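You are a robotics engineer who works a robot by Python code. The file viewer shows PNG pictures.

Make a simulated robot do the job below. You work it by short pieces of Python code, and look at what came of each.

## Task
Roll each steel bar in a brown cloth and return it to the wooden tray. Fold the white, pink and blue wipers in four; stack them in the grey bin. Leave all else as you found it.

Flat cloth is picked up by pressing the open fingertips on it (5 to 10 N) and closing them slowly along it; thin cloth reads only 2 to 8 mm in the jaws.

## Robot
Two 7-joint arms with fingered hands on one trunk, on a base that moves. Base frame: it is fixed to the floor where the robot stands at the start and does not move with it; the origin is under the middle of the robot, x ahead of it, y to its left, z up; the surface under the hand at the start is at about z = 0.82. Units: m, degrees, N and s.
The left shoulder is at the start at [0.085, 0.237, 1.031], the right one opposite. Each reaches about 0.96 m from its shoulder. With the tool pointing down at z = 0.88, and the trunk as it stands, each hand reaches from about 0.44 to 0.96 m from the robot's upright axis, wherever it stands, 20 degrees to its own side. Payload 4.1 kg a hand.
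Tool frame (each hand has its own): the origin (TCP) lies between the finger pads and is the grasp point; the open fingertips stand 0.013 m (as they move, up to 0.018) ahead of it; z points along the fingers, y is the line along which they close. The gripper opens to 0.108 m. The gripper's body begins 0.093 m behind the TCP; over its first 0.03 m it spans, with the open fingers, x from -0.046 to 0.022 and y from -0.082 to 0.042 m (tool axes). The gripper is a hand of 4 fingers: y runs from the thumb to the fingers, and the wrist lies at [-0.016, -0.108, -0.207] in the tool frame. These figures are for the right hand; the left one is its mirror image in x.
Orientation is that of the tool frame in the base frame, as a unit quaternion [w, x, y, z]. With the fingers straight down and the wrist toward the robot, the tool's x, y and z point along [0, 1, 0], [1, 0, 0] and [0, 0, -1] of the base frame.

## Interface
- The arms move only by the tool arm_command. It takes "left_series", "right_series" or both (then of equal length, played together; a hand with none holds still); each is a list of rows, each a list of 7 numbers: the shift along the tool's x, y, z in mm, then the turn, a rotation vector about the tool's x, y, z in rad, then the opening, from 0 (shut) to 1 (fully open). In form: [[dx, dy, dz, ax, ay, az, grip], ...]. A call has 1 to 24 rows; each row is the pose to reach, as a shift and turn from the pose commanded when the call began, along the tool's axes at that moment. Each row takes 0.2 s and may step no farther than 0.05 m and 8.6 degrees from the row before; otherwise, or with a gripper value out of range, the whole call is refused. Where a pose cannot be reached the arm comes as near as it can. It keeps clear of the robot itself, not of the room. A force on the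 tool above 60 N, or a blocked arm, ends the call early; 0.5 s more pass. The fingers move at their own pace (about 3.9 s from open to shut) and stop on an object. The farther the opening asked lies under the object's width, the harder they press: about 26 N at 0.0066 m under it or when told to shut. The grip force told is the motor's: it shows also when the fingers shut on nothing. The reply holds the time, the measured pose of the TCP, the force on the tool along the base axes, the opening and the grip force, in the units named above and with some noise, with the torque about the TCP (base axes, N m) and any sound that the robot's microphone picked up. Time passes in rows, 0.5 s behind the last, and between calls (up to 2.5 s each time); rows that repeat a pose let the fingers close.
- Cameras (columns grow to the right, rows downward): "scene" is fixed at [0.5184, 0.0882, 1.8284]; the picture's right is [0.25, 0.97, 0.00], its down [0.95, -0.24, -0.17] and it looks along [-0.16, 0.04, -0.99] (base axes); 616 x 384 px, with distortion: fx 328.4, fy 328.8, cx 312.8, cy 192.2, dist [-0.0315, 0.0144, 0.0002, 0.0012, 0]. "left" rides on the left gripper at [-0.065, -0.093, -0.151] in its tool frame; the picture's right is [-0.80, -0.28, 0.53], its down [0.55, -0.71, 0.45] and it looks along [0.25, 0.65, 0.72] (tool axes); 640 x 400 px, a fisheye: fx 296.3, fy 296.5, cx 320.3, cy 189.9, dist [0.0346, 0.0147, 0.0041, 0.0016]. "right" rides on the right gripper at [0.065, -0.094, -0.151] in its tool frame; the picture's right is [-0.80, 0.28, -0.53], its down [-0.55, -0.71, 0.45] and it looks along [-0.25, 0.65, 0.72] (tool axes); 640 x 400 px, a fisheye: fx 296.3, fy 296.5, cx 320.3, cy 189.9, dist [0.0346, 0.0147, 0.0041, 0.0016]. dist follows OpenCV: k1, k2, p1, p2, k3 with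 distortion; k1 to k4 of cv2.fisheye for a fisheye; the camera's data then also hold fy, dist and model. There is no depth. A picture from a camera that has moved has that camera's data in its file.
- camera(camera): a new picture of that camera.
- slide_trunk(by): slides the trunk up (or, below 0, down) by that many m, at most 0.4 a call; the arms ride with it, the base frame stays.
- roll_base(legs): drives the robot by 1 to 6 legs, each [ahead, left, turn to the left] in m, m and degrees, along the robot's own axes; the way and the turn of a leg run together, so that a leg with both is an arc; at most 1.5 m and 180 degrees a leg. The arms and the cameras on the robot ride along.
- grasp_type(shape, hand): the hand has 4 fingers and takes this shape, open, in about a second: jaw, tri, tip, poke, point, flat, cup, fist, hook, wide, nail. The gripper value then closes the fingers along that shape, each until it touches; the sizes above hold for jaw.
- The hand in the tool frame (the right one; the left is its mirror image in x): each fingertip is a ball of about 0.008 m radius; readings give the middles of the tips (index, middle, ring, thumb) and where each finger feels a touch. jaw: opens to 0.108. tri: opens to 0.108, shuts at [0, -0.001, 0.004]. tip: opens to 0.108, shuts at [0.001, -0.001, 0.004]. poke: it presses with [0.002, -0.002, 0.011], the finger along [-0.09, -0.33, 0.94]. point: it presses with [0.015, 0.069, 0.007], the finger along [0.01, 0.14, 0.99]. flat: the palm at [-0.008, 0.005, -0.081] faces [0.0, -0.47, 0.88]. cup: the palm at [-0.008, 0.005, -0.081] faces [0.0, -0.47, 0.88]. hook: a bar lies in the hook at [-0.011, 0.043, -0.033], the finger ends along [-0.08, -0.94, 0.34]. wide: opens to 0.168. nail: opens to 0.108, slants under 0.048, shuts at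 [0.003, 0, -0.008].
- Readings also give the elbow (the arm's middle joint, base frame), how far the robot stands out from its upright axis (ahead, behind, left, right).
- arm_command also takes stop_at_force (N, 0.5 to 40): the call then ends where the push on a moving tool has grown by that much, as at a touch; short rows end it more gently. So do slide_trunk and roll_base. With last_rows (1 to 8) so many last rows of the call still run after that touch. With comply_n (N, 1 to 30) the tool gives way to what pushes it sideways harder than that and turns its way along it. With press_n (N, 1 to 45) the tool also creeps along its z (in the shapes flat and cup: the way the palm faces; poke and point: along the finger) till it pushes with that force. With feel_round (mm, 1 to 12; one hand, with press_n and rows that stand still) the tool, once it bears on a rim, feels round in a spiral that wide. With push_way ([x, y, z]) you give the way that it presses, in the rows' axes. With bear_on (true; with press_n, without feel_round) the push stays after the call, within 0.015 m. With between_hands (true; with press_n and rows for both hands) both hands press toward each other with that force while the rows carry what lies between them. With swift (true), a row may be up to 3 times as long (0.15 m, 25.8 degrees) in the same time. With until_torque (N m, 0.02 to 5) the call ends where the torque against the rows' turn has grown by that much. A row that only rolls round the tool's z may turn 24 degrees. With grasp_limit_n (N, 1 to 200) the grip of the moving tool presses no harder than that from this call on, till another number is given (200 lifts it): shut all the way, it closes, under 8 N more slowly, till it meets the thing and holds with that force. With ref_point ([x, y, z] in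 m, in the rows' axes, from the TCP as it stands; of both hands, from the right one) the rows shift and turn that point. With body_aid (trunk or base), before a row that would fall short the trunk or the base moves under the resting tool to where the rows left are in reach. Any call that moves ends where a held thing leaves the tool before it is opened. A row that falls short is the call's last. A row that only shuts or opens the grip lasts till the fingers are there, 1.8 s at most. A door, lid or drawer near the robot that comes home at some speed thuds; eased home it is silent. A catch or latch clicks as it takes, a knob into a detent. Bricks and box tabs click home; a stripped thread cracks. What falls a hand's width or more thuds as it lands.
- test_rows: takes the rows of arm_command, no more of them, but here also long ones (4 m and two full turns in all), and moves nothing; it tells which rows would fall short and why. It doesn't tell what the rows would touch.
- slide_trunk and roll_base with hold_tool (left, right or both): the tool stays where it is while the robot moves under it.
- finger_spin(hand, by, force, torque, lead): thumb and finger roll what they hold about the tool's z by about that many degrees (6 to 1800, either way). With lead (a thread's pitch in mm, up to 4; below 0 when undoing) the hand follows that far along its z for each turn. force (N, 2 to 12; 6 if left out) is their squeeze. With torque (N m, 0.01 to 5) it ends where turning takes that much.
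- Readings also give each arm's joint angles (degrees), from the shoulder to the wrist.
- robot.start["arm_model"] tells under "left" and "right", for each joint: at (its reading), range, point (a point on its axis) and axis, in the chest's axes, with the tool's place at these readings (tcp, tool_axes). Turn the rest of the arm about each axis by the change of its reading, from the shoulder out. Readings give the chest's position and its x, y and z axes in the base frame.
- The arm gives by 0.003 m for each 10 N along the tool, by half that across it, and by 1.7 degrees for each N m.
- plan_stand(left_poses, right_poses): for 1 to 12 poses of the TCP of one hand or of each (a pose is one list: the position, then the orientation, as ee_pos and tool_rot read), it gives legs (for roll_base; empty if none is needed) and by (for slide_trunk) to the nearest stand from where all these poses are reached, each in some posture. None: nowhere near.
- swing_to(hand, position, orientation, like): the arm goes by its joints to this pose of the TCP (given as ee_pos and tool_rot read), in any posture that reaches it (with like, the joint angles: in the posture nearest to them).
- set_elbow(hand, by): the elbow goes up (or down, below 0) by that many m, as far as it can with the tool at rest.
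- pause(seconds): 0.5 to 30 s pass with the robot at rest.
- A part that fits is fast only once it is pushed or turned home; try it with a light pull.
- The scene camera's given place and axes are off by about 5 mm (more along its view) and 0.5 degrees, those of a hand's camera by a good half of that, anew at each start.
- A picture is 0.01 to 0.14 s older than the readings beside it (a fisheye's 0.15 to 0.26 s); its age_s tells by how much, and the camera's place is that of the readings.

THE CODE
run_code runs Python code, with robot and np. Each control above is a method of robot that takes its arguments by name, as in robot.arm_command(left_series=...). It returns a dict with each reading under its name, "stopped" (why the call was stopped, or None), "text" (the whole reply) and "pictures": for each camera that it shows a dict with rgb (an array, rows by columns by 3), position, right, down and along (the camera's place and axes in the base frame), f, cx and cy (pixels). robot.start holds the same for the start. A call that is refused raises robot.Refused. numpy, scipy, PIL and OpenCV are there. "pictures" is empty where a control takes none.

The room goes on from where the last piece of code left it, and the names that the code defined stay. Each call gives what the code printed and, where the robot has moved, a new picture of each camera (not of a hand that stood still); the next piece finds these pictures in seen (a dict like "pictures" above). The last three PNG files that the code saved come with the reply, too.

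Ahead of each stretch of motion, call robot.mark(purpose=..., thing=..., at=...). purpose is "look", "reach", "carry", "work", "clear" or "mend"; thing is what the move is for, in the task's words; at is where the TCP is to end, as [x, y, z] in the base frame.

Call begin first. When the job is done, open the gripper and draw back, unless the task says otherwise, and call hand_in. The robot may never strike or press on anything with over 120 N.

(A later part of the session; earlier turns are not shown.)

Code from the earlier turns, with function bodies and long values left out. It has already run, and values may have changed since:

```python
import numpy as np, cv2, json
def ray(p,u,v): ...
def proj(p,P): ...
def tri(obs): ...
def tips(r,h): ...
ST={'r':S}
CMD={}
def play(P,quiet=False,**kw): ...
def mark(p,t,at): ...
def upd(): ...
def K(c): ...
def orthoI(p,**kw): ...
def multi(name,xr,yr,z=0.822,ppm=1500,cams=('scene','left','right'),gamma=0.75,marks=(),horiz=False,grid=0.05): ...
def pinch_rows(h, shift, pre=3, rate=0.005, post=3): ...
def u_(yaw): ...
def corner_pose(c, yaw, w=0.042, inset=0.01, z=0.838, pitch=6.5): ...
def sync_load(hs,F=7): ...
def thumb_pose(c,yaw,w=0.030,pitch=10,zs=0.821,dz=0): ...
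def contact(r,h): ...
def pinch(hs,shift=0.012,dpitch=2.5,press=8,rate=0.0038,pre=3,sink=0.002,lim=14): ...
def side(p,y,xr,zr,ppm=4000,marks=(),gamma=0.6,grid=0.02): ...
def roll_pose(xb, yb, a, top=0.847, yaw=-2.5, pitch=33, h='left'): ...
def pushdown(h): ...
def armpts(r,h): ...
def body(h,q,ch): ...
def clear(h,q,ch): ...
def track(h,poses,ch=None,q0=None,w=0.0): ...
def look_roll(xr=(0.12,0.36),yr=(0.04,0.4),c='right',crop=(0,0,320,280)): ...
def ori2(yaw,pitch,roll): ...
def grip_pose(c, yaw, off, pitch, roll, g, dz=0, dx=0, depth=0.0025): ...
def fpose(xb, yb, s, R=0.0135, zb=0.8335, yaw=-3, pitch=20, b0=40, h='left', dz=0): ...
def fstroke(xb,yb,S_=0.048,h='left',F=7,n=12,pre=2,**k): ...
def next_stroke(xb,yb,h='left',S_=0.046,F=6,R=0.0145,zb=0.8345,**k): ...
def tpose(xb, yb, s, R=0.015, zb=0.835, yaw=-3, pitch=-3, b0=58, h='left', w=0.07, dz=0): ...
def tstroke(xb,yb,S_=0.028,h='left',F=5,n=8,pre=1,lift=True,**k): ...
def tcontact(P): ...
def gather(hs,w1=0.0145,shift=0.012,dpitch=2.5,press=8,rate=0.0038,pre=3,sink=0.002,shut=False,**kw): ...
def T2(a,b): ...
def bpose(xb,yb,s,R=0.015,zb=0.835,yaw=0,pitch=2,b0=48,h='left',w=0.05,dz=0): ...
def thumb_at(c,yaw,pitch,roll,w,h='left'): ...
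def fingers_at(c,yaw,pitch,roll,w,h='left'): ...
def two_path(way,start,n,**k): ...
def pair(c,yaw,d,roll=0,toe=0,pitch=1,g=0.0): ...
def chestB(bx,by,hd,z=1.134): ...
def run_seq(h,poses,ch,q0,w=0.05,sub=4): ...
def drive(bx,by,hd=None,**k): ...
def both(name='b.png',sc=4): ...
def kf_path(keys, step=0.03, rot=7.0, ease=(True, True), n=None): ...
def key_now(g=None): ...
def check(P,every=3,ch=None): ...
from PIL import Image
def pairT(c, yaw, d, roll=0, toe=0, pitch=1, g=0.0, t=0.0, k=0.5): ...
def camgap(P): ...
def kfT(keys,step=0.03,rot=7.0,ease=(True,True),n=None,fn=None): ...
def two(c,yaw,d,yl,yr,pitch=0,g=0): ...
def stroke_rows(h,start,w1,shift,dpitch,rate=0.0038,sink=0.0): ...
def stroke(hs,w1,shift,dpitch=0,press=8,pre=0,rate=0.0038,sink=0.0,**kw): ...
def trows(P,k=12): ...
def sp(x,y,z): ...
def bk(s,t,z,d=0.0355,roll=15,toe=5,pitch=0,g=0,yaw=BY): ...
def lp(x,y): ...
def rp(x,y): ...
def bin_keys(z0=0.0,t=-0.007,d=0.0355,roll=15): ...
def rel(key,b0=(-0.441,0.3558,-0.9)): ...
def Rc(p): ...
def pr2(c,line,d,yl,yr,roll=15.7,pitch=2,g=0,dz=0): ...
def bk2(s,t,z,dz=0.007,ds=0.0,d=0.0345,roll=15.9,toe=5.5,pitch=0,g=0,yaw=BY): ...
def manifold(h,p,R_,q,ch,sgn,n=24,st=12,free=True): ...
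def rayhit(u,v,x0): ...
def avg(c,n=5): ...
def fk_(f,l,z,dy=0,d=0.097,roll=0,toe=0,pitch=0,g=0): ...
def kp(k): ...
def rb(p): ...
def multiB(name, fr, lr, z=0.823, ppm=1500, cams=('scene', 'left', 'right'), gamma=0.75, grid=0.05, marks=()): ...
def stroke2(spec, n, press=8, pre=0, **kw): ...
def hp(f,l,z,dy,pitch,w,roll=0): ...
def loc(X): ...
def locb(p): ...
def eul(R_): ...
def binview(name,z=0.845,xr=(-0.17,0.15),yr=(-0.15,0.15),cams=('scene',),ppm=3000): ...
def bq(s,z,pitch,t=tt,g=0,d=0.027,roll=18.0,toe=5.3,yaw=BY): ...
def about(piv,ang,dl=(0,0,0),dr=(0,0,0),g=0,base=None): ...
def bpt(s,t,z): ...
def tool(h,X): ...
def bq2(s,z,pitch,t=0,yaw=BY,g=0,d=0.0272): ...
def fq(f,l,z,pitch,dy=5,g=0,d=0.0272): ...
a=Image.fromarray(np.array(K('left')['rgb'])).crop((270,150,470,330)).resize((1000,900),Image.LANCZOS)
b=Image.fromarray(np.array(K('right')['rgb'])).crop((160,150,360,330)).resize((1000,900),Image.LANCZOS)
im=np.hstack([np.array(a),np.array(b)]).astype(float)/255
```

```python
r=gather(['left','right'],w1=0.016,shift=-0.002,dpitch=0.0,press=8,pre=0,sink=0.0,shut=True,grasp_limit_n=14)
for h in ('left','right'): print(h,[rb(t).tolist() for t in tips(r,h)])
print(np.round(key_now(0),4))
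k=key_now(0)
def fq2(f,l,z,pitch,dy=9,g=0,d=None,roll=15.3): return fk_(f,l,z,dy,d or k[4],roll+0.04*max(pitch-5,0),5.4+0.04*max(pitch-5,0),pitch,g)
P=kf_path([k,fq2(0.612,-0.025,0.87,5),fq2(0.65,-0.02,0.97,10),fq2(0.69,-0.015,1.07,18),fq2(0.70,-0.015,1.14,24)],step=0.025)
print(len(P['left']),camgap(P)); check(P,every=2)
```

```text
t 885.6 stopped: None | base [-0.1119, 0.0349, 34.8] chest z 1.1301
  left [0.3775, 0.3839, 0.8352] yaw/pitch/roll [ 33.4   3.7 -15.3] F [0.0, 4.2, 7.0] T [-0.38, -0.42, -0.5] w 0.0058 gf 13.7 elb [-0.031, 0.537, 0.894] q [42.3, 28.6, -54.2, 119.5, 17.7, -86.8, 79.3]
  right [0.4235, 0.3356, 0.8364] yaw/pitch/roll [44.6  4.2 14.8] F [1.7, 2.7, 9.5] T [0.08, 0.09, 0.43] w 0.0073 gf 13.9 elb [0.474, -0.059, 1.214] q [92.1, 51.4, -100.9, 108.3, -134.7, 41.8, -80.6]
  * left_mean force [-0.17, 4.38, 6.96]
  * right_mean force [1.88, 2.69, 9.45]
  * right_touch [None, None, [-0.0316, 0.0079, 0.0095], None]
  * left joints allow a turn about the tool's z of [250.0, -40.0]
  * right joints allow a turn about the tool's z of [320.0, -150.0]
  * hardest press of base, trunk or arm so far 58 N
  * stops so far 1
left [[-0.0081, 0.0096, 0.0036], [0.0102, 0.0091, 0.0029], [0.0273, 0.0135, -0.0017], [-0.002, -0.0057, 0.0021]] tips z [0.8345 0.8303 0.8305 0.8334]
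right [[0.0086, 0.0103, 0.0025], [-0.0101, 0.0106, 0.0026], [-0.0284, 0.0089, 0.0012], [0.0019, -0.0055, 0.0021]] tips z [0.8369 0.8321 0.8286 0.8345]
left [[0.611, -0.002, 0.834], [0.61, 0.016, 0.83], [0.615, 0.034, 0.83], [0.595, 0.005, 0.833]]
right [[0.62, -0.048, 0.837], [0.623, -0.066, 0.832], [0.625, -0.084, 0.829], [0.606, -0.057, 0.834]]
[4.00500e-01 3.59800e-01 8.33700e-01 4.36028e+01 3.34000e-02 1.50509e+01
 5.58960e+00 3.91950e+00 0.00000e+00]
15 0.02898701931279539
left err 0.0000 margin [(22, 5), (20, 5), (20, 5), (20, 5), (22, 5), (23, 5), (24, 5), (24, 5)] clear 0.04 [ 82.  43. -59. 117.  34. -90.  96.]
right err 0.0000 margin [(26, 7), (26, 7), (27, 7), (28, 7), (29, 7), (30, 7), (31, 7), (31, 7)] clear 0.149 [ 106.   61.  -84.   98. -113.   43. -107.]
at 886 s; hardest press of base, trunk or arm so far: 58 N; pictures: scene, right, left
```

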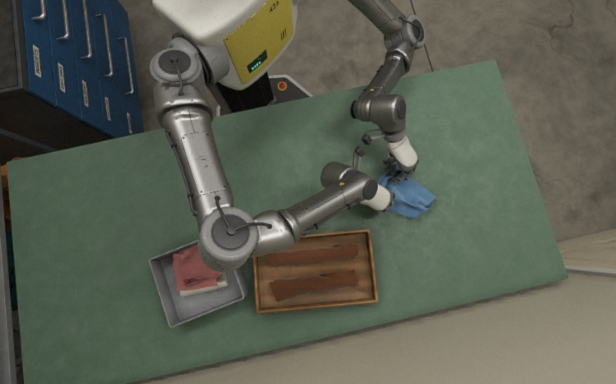

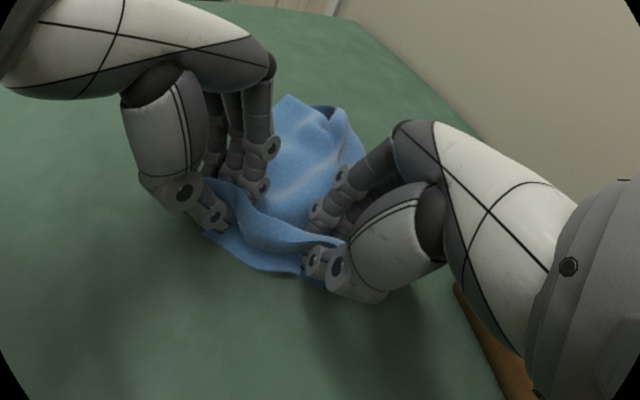

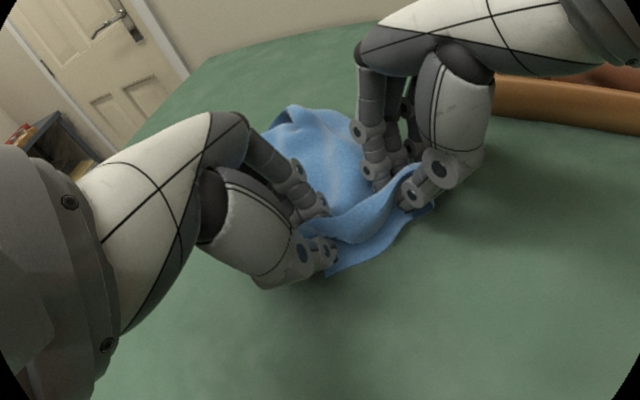

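```python
D0=0.0334
def rt(pitch,d=D0,gap=0.038):
    for e in np.arange(0,8,0.1):
        l,r_=pair([0,0,0],0,d,15.05+0.5*e,5.6+0.5*e,pitch)
        if camgap({'left':[l],'right':[r_]})>=gap: return 15.05+0.5*e,5.6+0.5*e
def fq2(f,l,z,pitch,dy=8,g=0,d=D0): return fk_(f,l,z,dy,d,*rt(pitch,d),pitch,g)
P=kf_path([k,fq2(0.612,-0.025,0.865,5),fq2(0.645,-0.02,0.96,9),fq2(0.675,-0.015,1.04,13),fq2(0.68,-0.015,1.10,16)],step=0.024)
print(len(P['left']),camgap(P),rt(16)); check(P,every=2)
mark('carry','blue wiper',P['right'][-1][0])
r=play(P)
for h in ('left','right'): print(h,r[h+'_fingertips'])
```

```text
14 0.03728917112116587 (np.float64(16.0), np.float64(6.55))
left err 0.0000 margin [(23, 3), (22, 5), (22, 5), (22, 5), (23, 5), (24, 5), (25, 3), (25, 3)] clear 0.041 [ 80.  44. -59. 119.  41. -88.  95.]
right err 0.0000 margin [(26, 7), (27, 7), (28, 7), (29, 7), (29, 7), (30, 7), (32, 7), (32, 7)] clear 0.148 [ 104.   60.  -85.   98. -106.   45. -112.]
t 888.9 stopped: None | base [-0.1119, 0.0349, 34.8] chest z 1.1302
  left [0.4331, 0.4359, 1.0975] yaw/pitch/roll [ 36.5  15.5 -16.1] F [0.1, -0.8, 0.8] T [-0.13, -0.03, -0.21] w 0.0056 gf 14.4 elb [0.068, 0.559, 1.037] q [66.6, 28.6, -39.0, 116.5, 29.2, -102.1, 78.0]
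  right [0.4811, 0.385, 1.0969] yaw/pitch/roll [48.8 15.5 16.2] F [-2.3, 2.9, -0.7] T [-0.16, -0.06, -0.13] w 0.0006 gf 6.3 elb [0.43, -0.1, 1.346] q [114.9, 59.8, -101.4, 97.7, -101.4, 35.2, -108.5]
  * left joints allow a turn about the tool's z of [250.0, -50.0]
  * right joints allow a turn about the tool's z of [360.0, -10.0]
  * hardest press of base, trunk or arm so far 58 N
  * stops so far 1
left [[-0.0091, 0.0103, 0.0046], [0.0085, 0.0067, 0.0026], [0.0269, 0.0058, -0.002], [-0.0021, -0.0057, 0.0014]]
right [[0.0101, 0.0112, 0.005], [-0.01, 0.0087, 0.0037], [-0.0279, 0.0027, -0.0006], [0.0015, -0.0052, 0.0031]]
at 889 s; hardest press of base, trunk or arm so far: 58 N; pictures: scene, right, left
```

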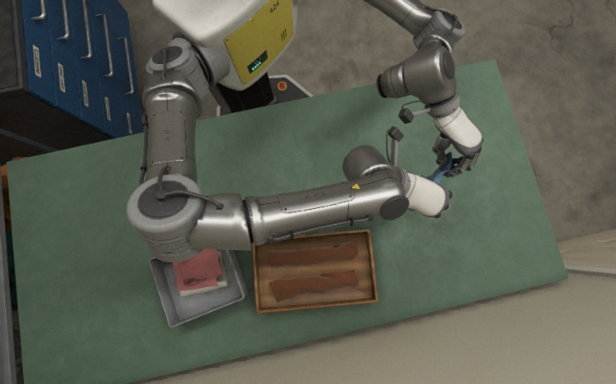

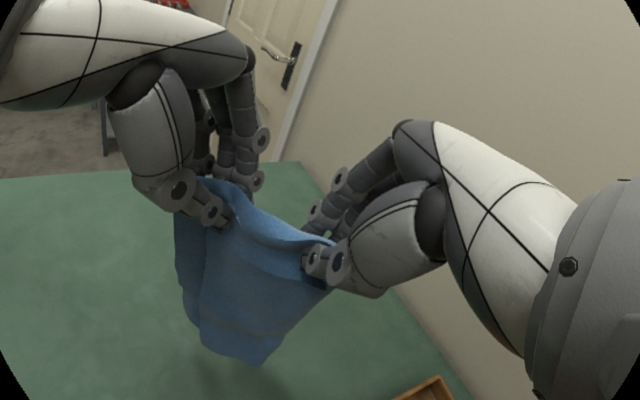

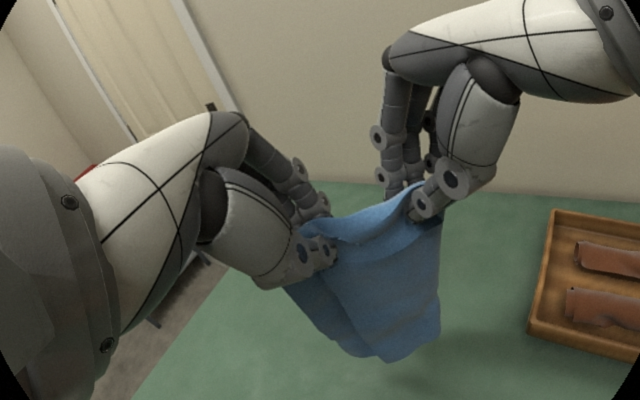

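```python
both('b.png'); avg('scene',4)
im=np.array(K('scene')['rgb']); Image.fromarray((255*(im/255.)**0.7).astype(np.uint8)).crop((360,120,500,240)).resize((1120,960),Image.LANCZOS).save('s.png')
```

```text
at 890 s; hardest press of base, trunk or arm so far: 58 N; pictures: b.png, s.png
```

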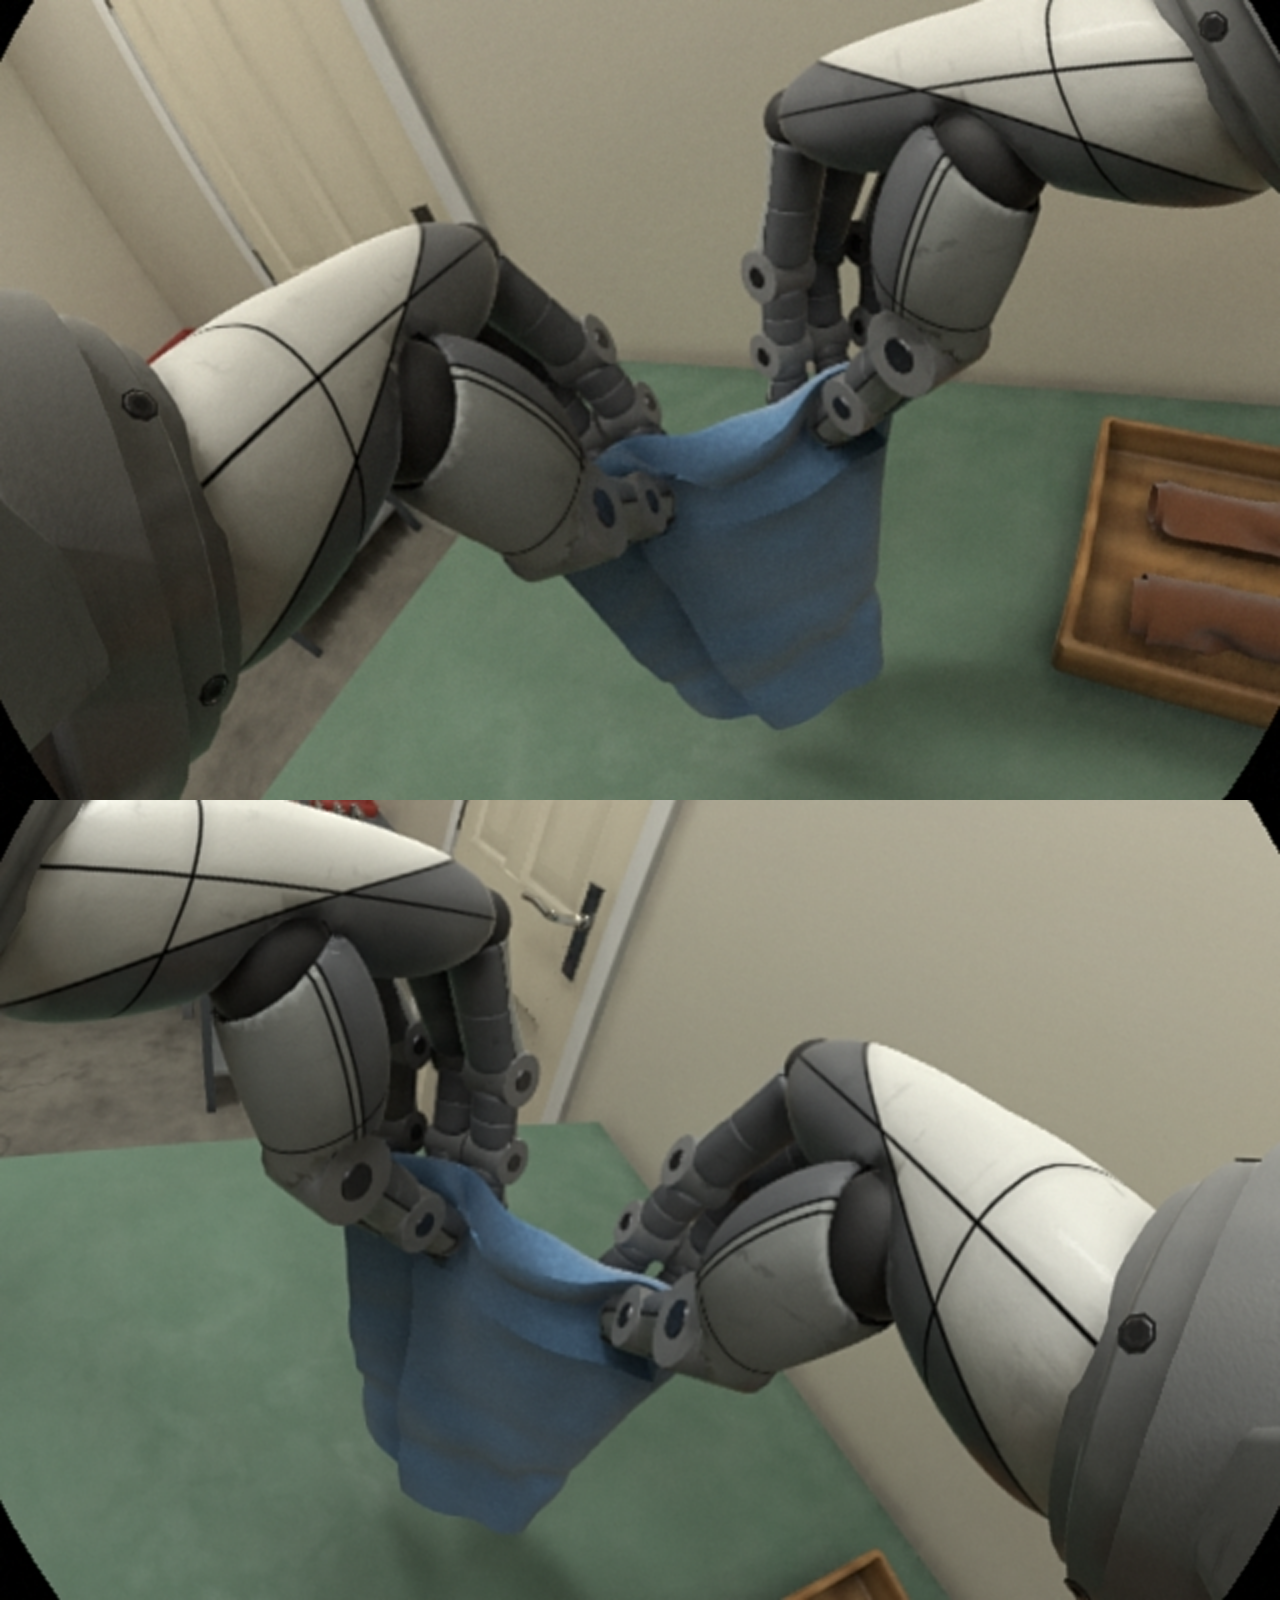

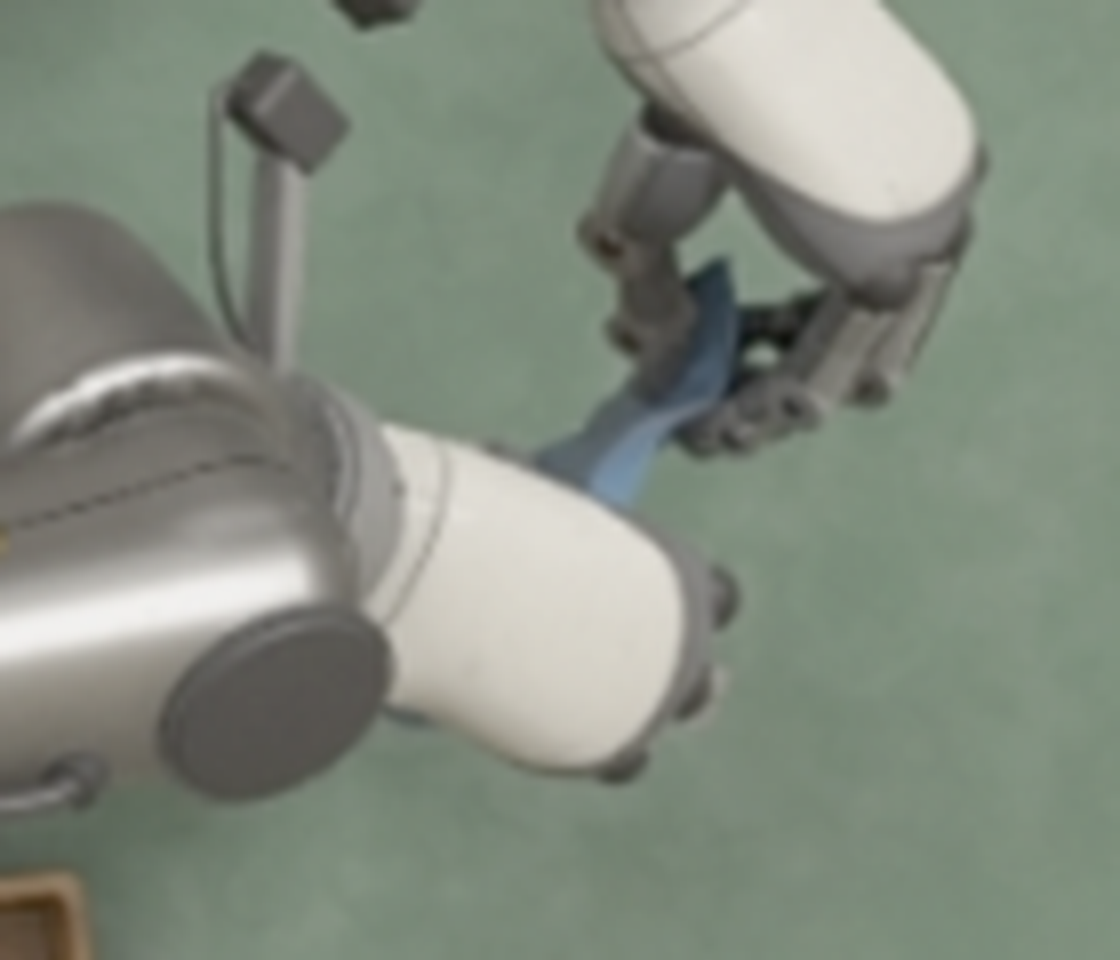

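```python
L,Rr,Sc=K('left'),K('right'),K('scene')
pl,pr=np.array(ST['r']['left_ee_pos']),np.array(ST['r']['right_ee_pos']); c=(pl+pr)/2; yaw=key_now()[3]; print(yaw)
def onplane(p,u,v,a=0.0):
    d=ray(p,u,v); o=np.array(p['position']); n=u_(yaw); return o+d*((c+n*a-o)@n)/(d@n)
for n,l_,r_ in [('innerL bottom',(390,365),(201,347)),('outerL bottom',(355,358),(188,324)),('right bottom',(441,333),(260,366)),('tail inner corner',(330,267),(206,230)),('tail right',(443,220),(326,289))]:
    X,e=tri([(L,*l_),(Rr,*r_)]); print(n,loc(X),e,'| plane',loc(onplane(L,*l_)),loc(onplane(Rr,*r_)))
X,e=tri([(L,441,333),(Rr,260,366),(Sc,411,209.8)]); print(loc(X),e)
a=Image.fromarray(np.array(K('left')['rgb'])).crop((265,165,465,385)).resize((900,990),Image.LANCZOS)
b=Image.fromarray(np.array(K('right')['rgb'])).crop((155,165,355,385)).resize((900,990),Image.LANCZOS)
im=np.hstack([np.array(a),np.array(b)]).astype(float)/255
Image.fromarray((np.clip(im*1.7,0,1)**0.9*255).astype(np.uint8)).save('z.png')
```

```text
42.800000000000026
innerL bottom [-0.012  0.03  -0.221] [0.0002, 0.0002] | plane [ 0.     0.031 -0.257] [ 0.     0.035 -0.257]
outerL bottom [ 0.031  0.071 -0.272] [0.0047, 0.0047] | plane [-0.     0.062 -0.189] [ 0.     0.054 -0.204]
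right bottom [ 0.001 -0.043 -0.233] [0.0006, 0.0006] | plane [ 0.    -0.043 -0.232] [ 0.    -0.043 -0.228]
tail inner corner [-0.019  0.034 -0.004] [0.0008, 0.0008] | plane [-0.     0.036 -0.025] [-0.     0.043 -0.029]
tail right [-0.004 -0.052 -0.028] [0.0001, 0.0001] | plane [-0.    -0.054 -0.032] [-0.    -0.053 -0.033]
[ 0.012 -0.041 -0.238] [0.0095, 0.0081, 0.0176]
at 890 s; hardest press of base, trunk or arm so far: 58 N; pictures: z.png
```

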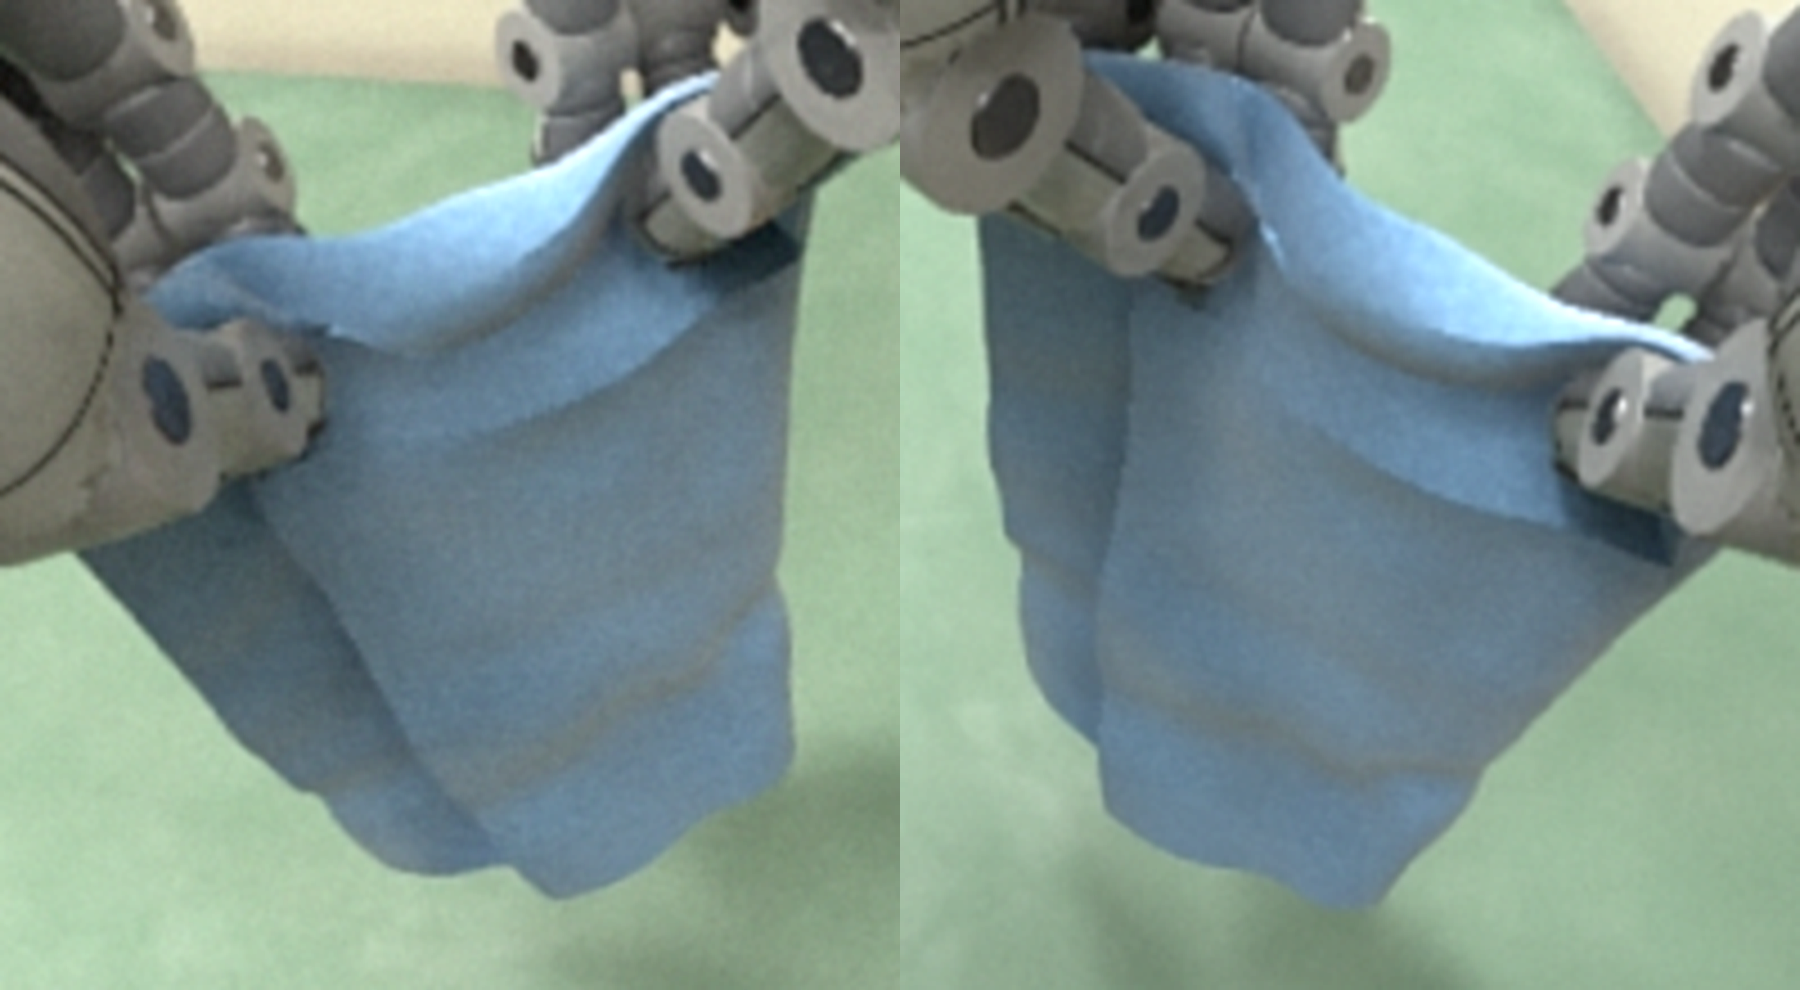

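```python
P=kf_path([key_now(0),fq2(0.70,-0.012,1.125,17)],step=0.016); check(P)
mark('carry','blue wiper',[0.497,-0.27,1.125])
r=play(P,quiet=True)
r=drive(-0.205,-0.26,3.0)
for h in ('left','right'): print(h,r[h+'_fingertips'],locb(np.array(r[h+'_ee_pos'])))
print(np.round(key_now(0),4))
```

```text
left err 0.0000 margin [(15, 5), (19, 5)] clear 0.169 [ 74.  37. -46. 114.  37. -95.  84.]
right err 0.0000 margin [(24, 7), (26, 7)] clear 0.244 [ 111.   59.  -94.   93.  -99.   39. -115.]
t 894.4 stopped: None | base [-0.2062, -0.2586, 3.3] chest z 1.1302
  left [0.4913, -0.2013, 1.1222] yaw/pitch/roll [  4.3  16.8 -16.1] F [0.4, -0.7, 0.8] T [-0.21, 0.11, -0.1] w 0.0054 gf 14.1 elb [0.232, 0.089, 1.055] q [69.3, 28.9, -37.8, 112.7, 30.2, -100.3, 75.8]
  right [0.5048, -0.2697, 1.1211] yaw/pitch/roll [17.1 16.4 16.3] F [-0.9, 2.5, -0.2] T [0.13, 0.09, 0.0] w 0.0 gf 14.2 elb [0.189, -0.653, 1.347] q [114.9, 58.9, -100.2, 92.9, -96.6, 35.3, -114.5]
  * hardest press of base, trunk or arm so far 58 N
  * stops so far 1
left [[-0.0088, 0.0088, 0.0033], [0.0085, 0.0067, 0.0026], [0.0276, 0.0014, -0.0009], [-0.0021, -0.0057, 0.0014]] [-0.039  0.048  1.122]
right [[0.0086, 0.008, 0.0047], [-0.0103, 0.0079, 0.0045], [-0.0288, 0.0007, -0.0001], [0.0004, -0.0061, 0.0028]] [-0.035 -0.022  1.121]
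[ 0.498  -0.2355  1.1216 11.1649  0.0349 16.2012  6.411  16.6175  0.    ]
at 895 s; hardest press of base, trunk or arm so far: 58 N; pictures: scene, right, left
```

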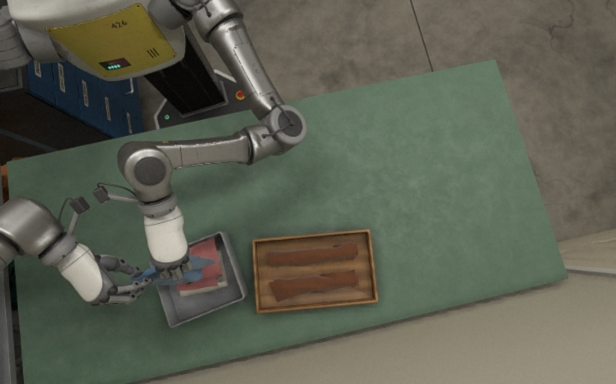

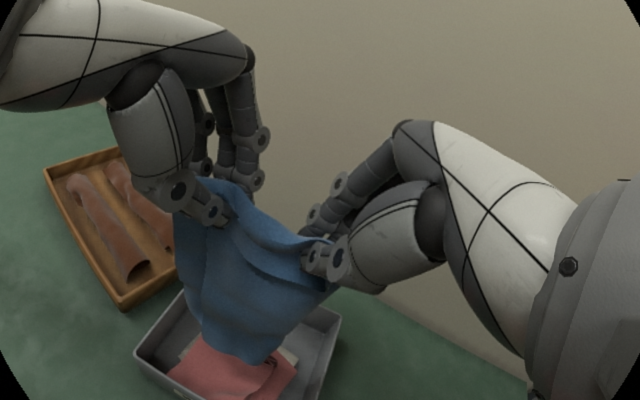

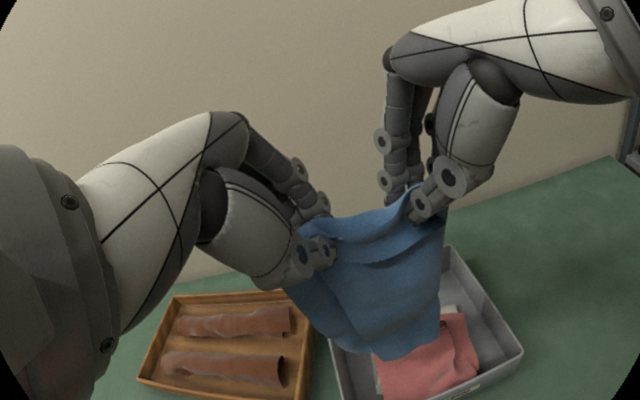

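```python
both('b.png'); avg('scene',6); binview('m.png',z=0.85,xr=(-0.15,0.15),yr=(-0.18,0.14))
```

```text
at 897 s; hardest press of base, trunk or arm so far: 58 N; pictures: b.png, m.png
```

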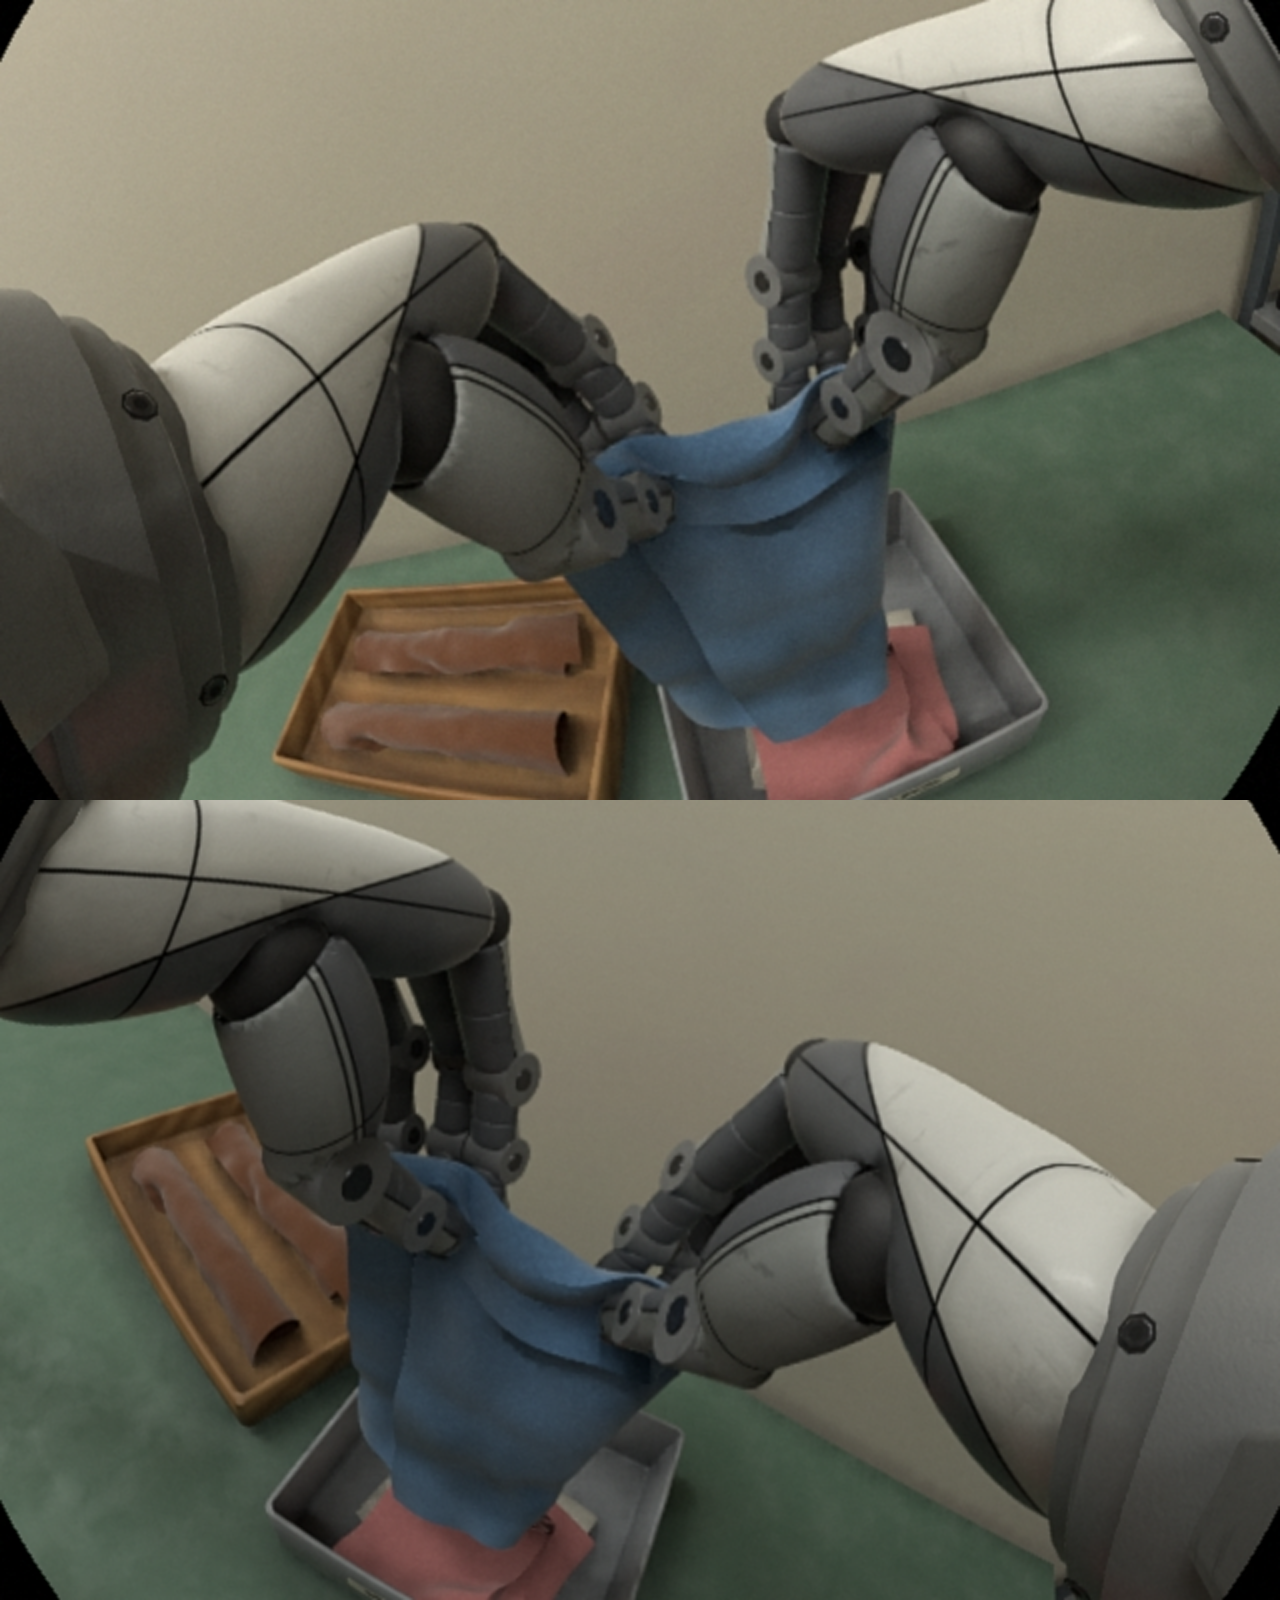

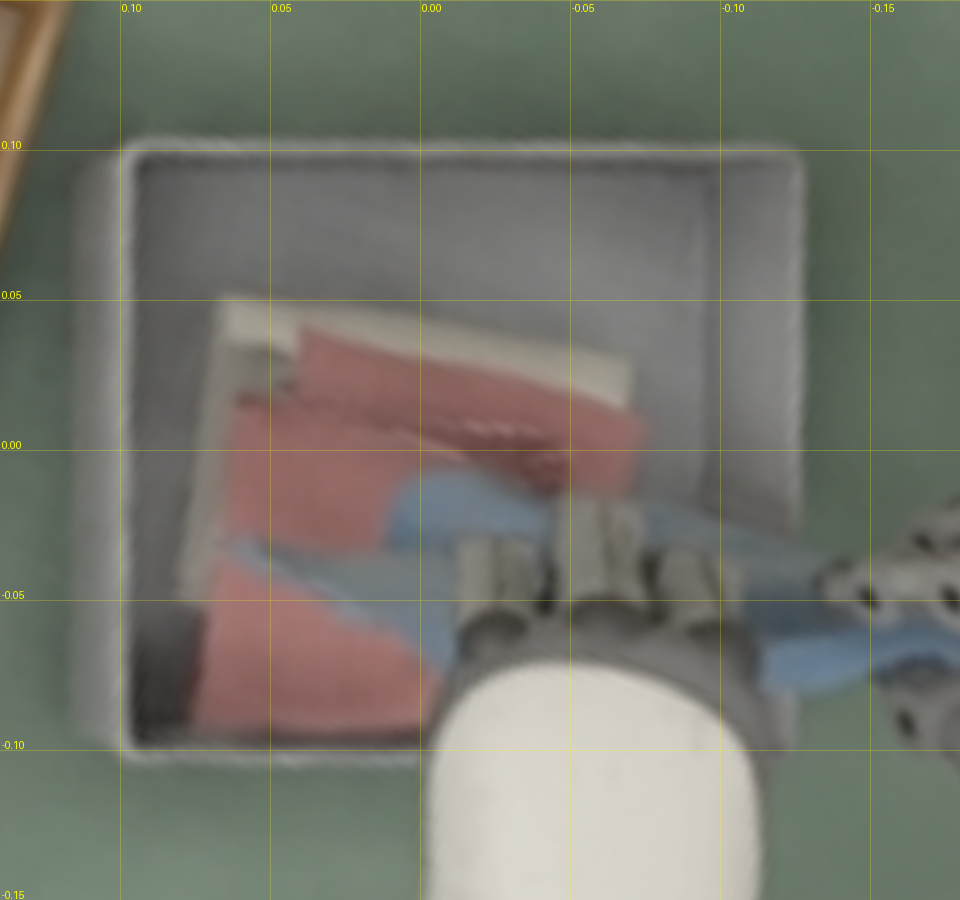

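```python
avg('left',6); avg('right',6)
L,Rr,Sc=K('left'),K('right'),K('scene')
a=Image.fromarray(np.array(K('left')['rgb'])).crop((360,290,500,400)).resize((980,770),Image.LANCZOS)
b=Image.fromarray(np.array(K('right')['rgb'])).crop((170,290,310,400)).resize((980,770),Image.LANCZOS)
im=np.hstack([np.array(a),np.array(b)]).astype(float)/255
Image.fromarray((np.clip(im*1.3,0,1)**0.9*255).astype(np.uint8)).save('z.png')
uv=proj(Sc,bpt(-0.03,0.062,0.85))[0]
for l_,r_ in [((355,363),(187,327)),((340,349),(179,312)),((372,364),(196,335))]:
    X,e=tri([(Sc,*uv),(L,*l_),(Rr,*r_)]); print('outer corner',locb(X),e)
X,e=tri([(L,390,370),(Rr,200,352)]); print('inner corner',locb(X),e)
X,e=tri([(L,443,345),(Rr,258,372)]); print('right corner',locb(X),e)
```

```text
outer corner [-0.028  0.076  0.895] [0.0017, 0.0058, 0.0052]
outer corner [-0.026  0.085  0.931] [0.0009, 0.0081, 0.0088]
outer corner [-0.026  0.064  0.869] [0.0039, 0.002, 0.0027]
inner corner [-0.046  0.044  0.882] [0.0009, 0.0009]
right corner [-0.028 -0.032  0.853] [0.0032, 0.0032]
at 897 s; hardest press of base, trunk or arm so far: 58 N; pictures: z.png
```

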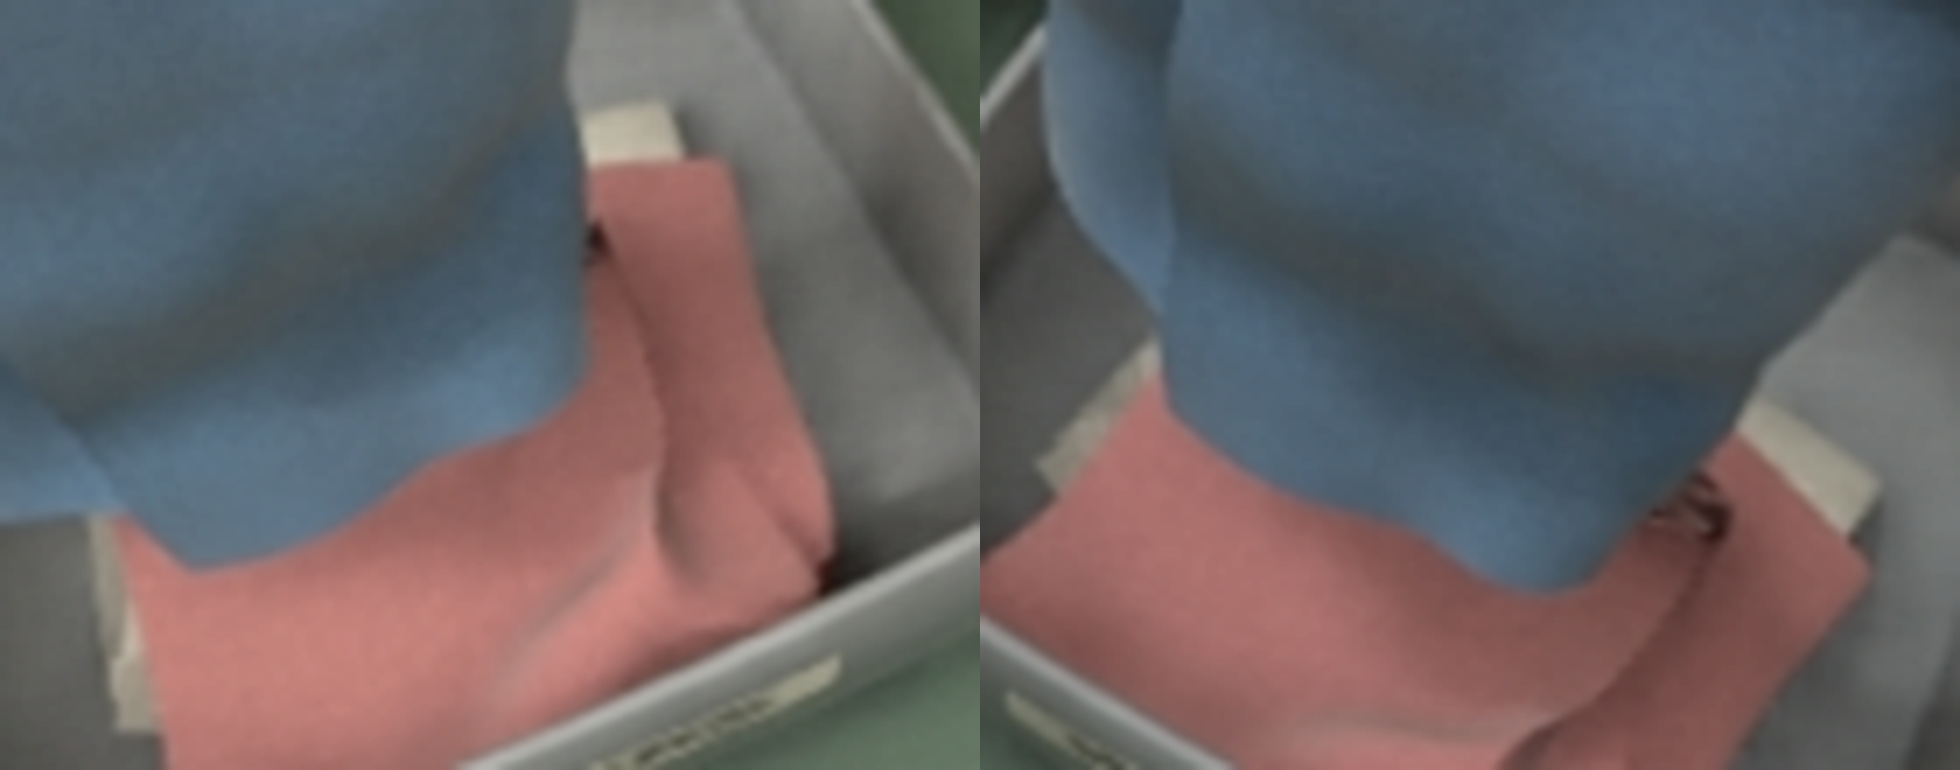

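```python
def bq3(s,z,pitch,t=-0.008,yaw=6.0,g=0,d=0.034): return bk(s,t,z,d,*rt(max(pitch,-10),d),pitch,g,yaw)
keys=[key_now(0),bq3(0.02,1.115,16,0.0,8),bq3(0.062,1.09,15),bq3(0.058,1.058,15),bq3(0.025,1.028,14),bq3(-0.012,0.998,13),bq3(-0.048,0.968,11),bq3(-0.076,0.945,8)]
P=kf_path(keys,step=0.015); print(len(P['left']),camgap(P)); check(P,every=3)
mark('work','blue wiper',P['right'][-1][0])
r=play(P)
for h in ('left','right'): print(h,r[h+'_fingertips'],locb(np.array(r[h+'_ee_pos'])))
```

```text
24 0.03810345257197066
left err 0.0000 margin [(19, 5), (27, 5), (35, 5), (39, 5), (37, 5), (35, 5), (31, 3), (28, 3), (28, 3)] clear 0.139 [ 64.  38. -61. 116.  33. -82.  89.]
right err 0.0000 margin [(24, 7), (26, 7), (26, 7), (24, 7), (24, 7), (26, 7), (28, 7), (31, 7), (32, 7)] clear 0.175 [  94.   58.  -90.  103. -119.   44. -100.]
t 902.0 stopped: None | base [-0.2062, -0.2585, 3.3] chest z 1.1312
  left [0.4581, -0.2276, 0.9449] yaw/pitch/roll [ -0.1   7.9 -15.3] F [1.6, 1.1, 0.0] T [-0.33, 0.09, -0.25] w 0.0052 gf 13.5 elb [0.185, 0.098, 0.951] q [53.4, 26.3, -45.8, 114.6, 25.2, -91.0, 74.1]
  right [0.4659, -0.2954, 0.9454] yaw/pitch/roll [11.7  8.  15.2] F [-1.2, 1.1, -1.4] T [-0.03, -0.1, -0.09] w 0.0 gf 6.1 elb [0.221, -0.652, 1.288] q [104.2, 55.8, -104.3, 102.4, -118.7, 36.2, -91.5]
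  * left joints allow a turn about the tool's z of [240.0, -40.0]
  * right joints allow a turn about the tool's z of [350.0, -20.0]
  * hardest press of base, trunk or arm so far 58 N
  * stops so far 1
left [[-0.0088, 0.0088, 0.0033], [0.0085, 0.0067, 0.0026], [0.0276, 0.0014, -0.0009], [-0.0021, -0.0057, 0.0014]] [-0.076  0.026  0.945]
right [[0.0102, 0.0082, 0.0051], [-0.0103, 0.0079, 0.0045], [-0.0274, 0.0, -0.0006], [0.0007, -0.0063, 0.0032]] [-0.077 -0.042  0.945]
at 902 s; hardest press of base, trunk or arm so far: 58 N; pictures: scene, right, left
```

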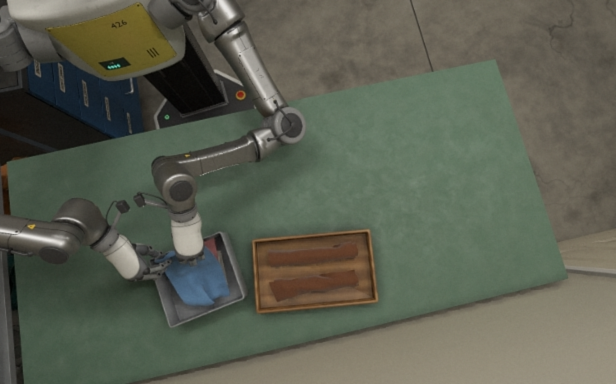

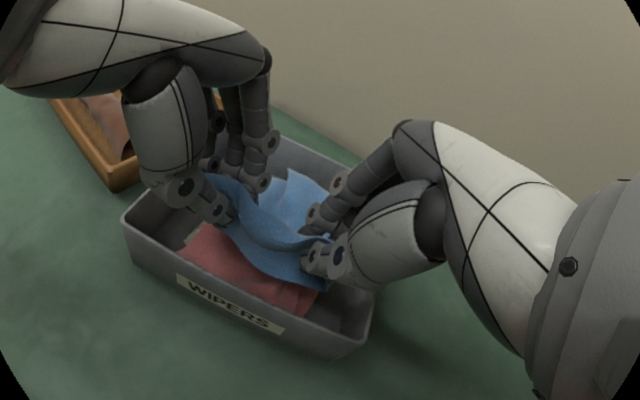

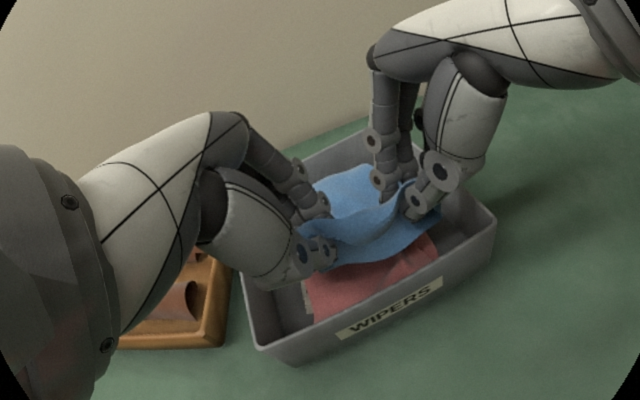

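```python
both('b.png'); avg('scene',6); binview('m.png',z=0.85,xr=(-0.15,0.15),yr=(-0.15,0.15))
```

```text
at 902 s; hardest press of base, trunk or arm so far: 58 N; pictures: b.png, m.png
```

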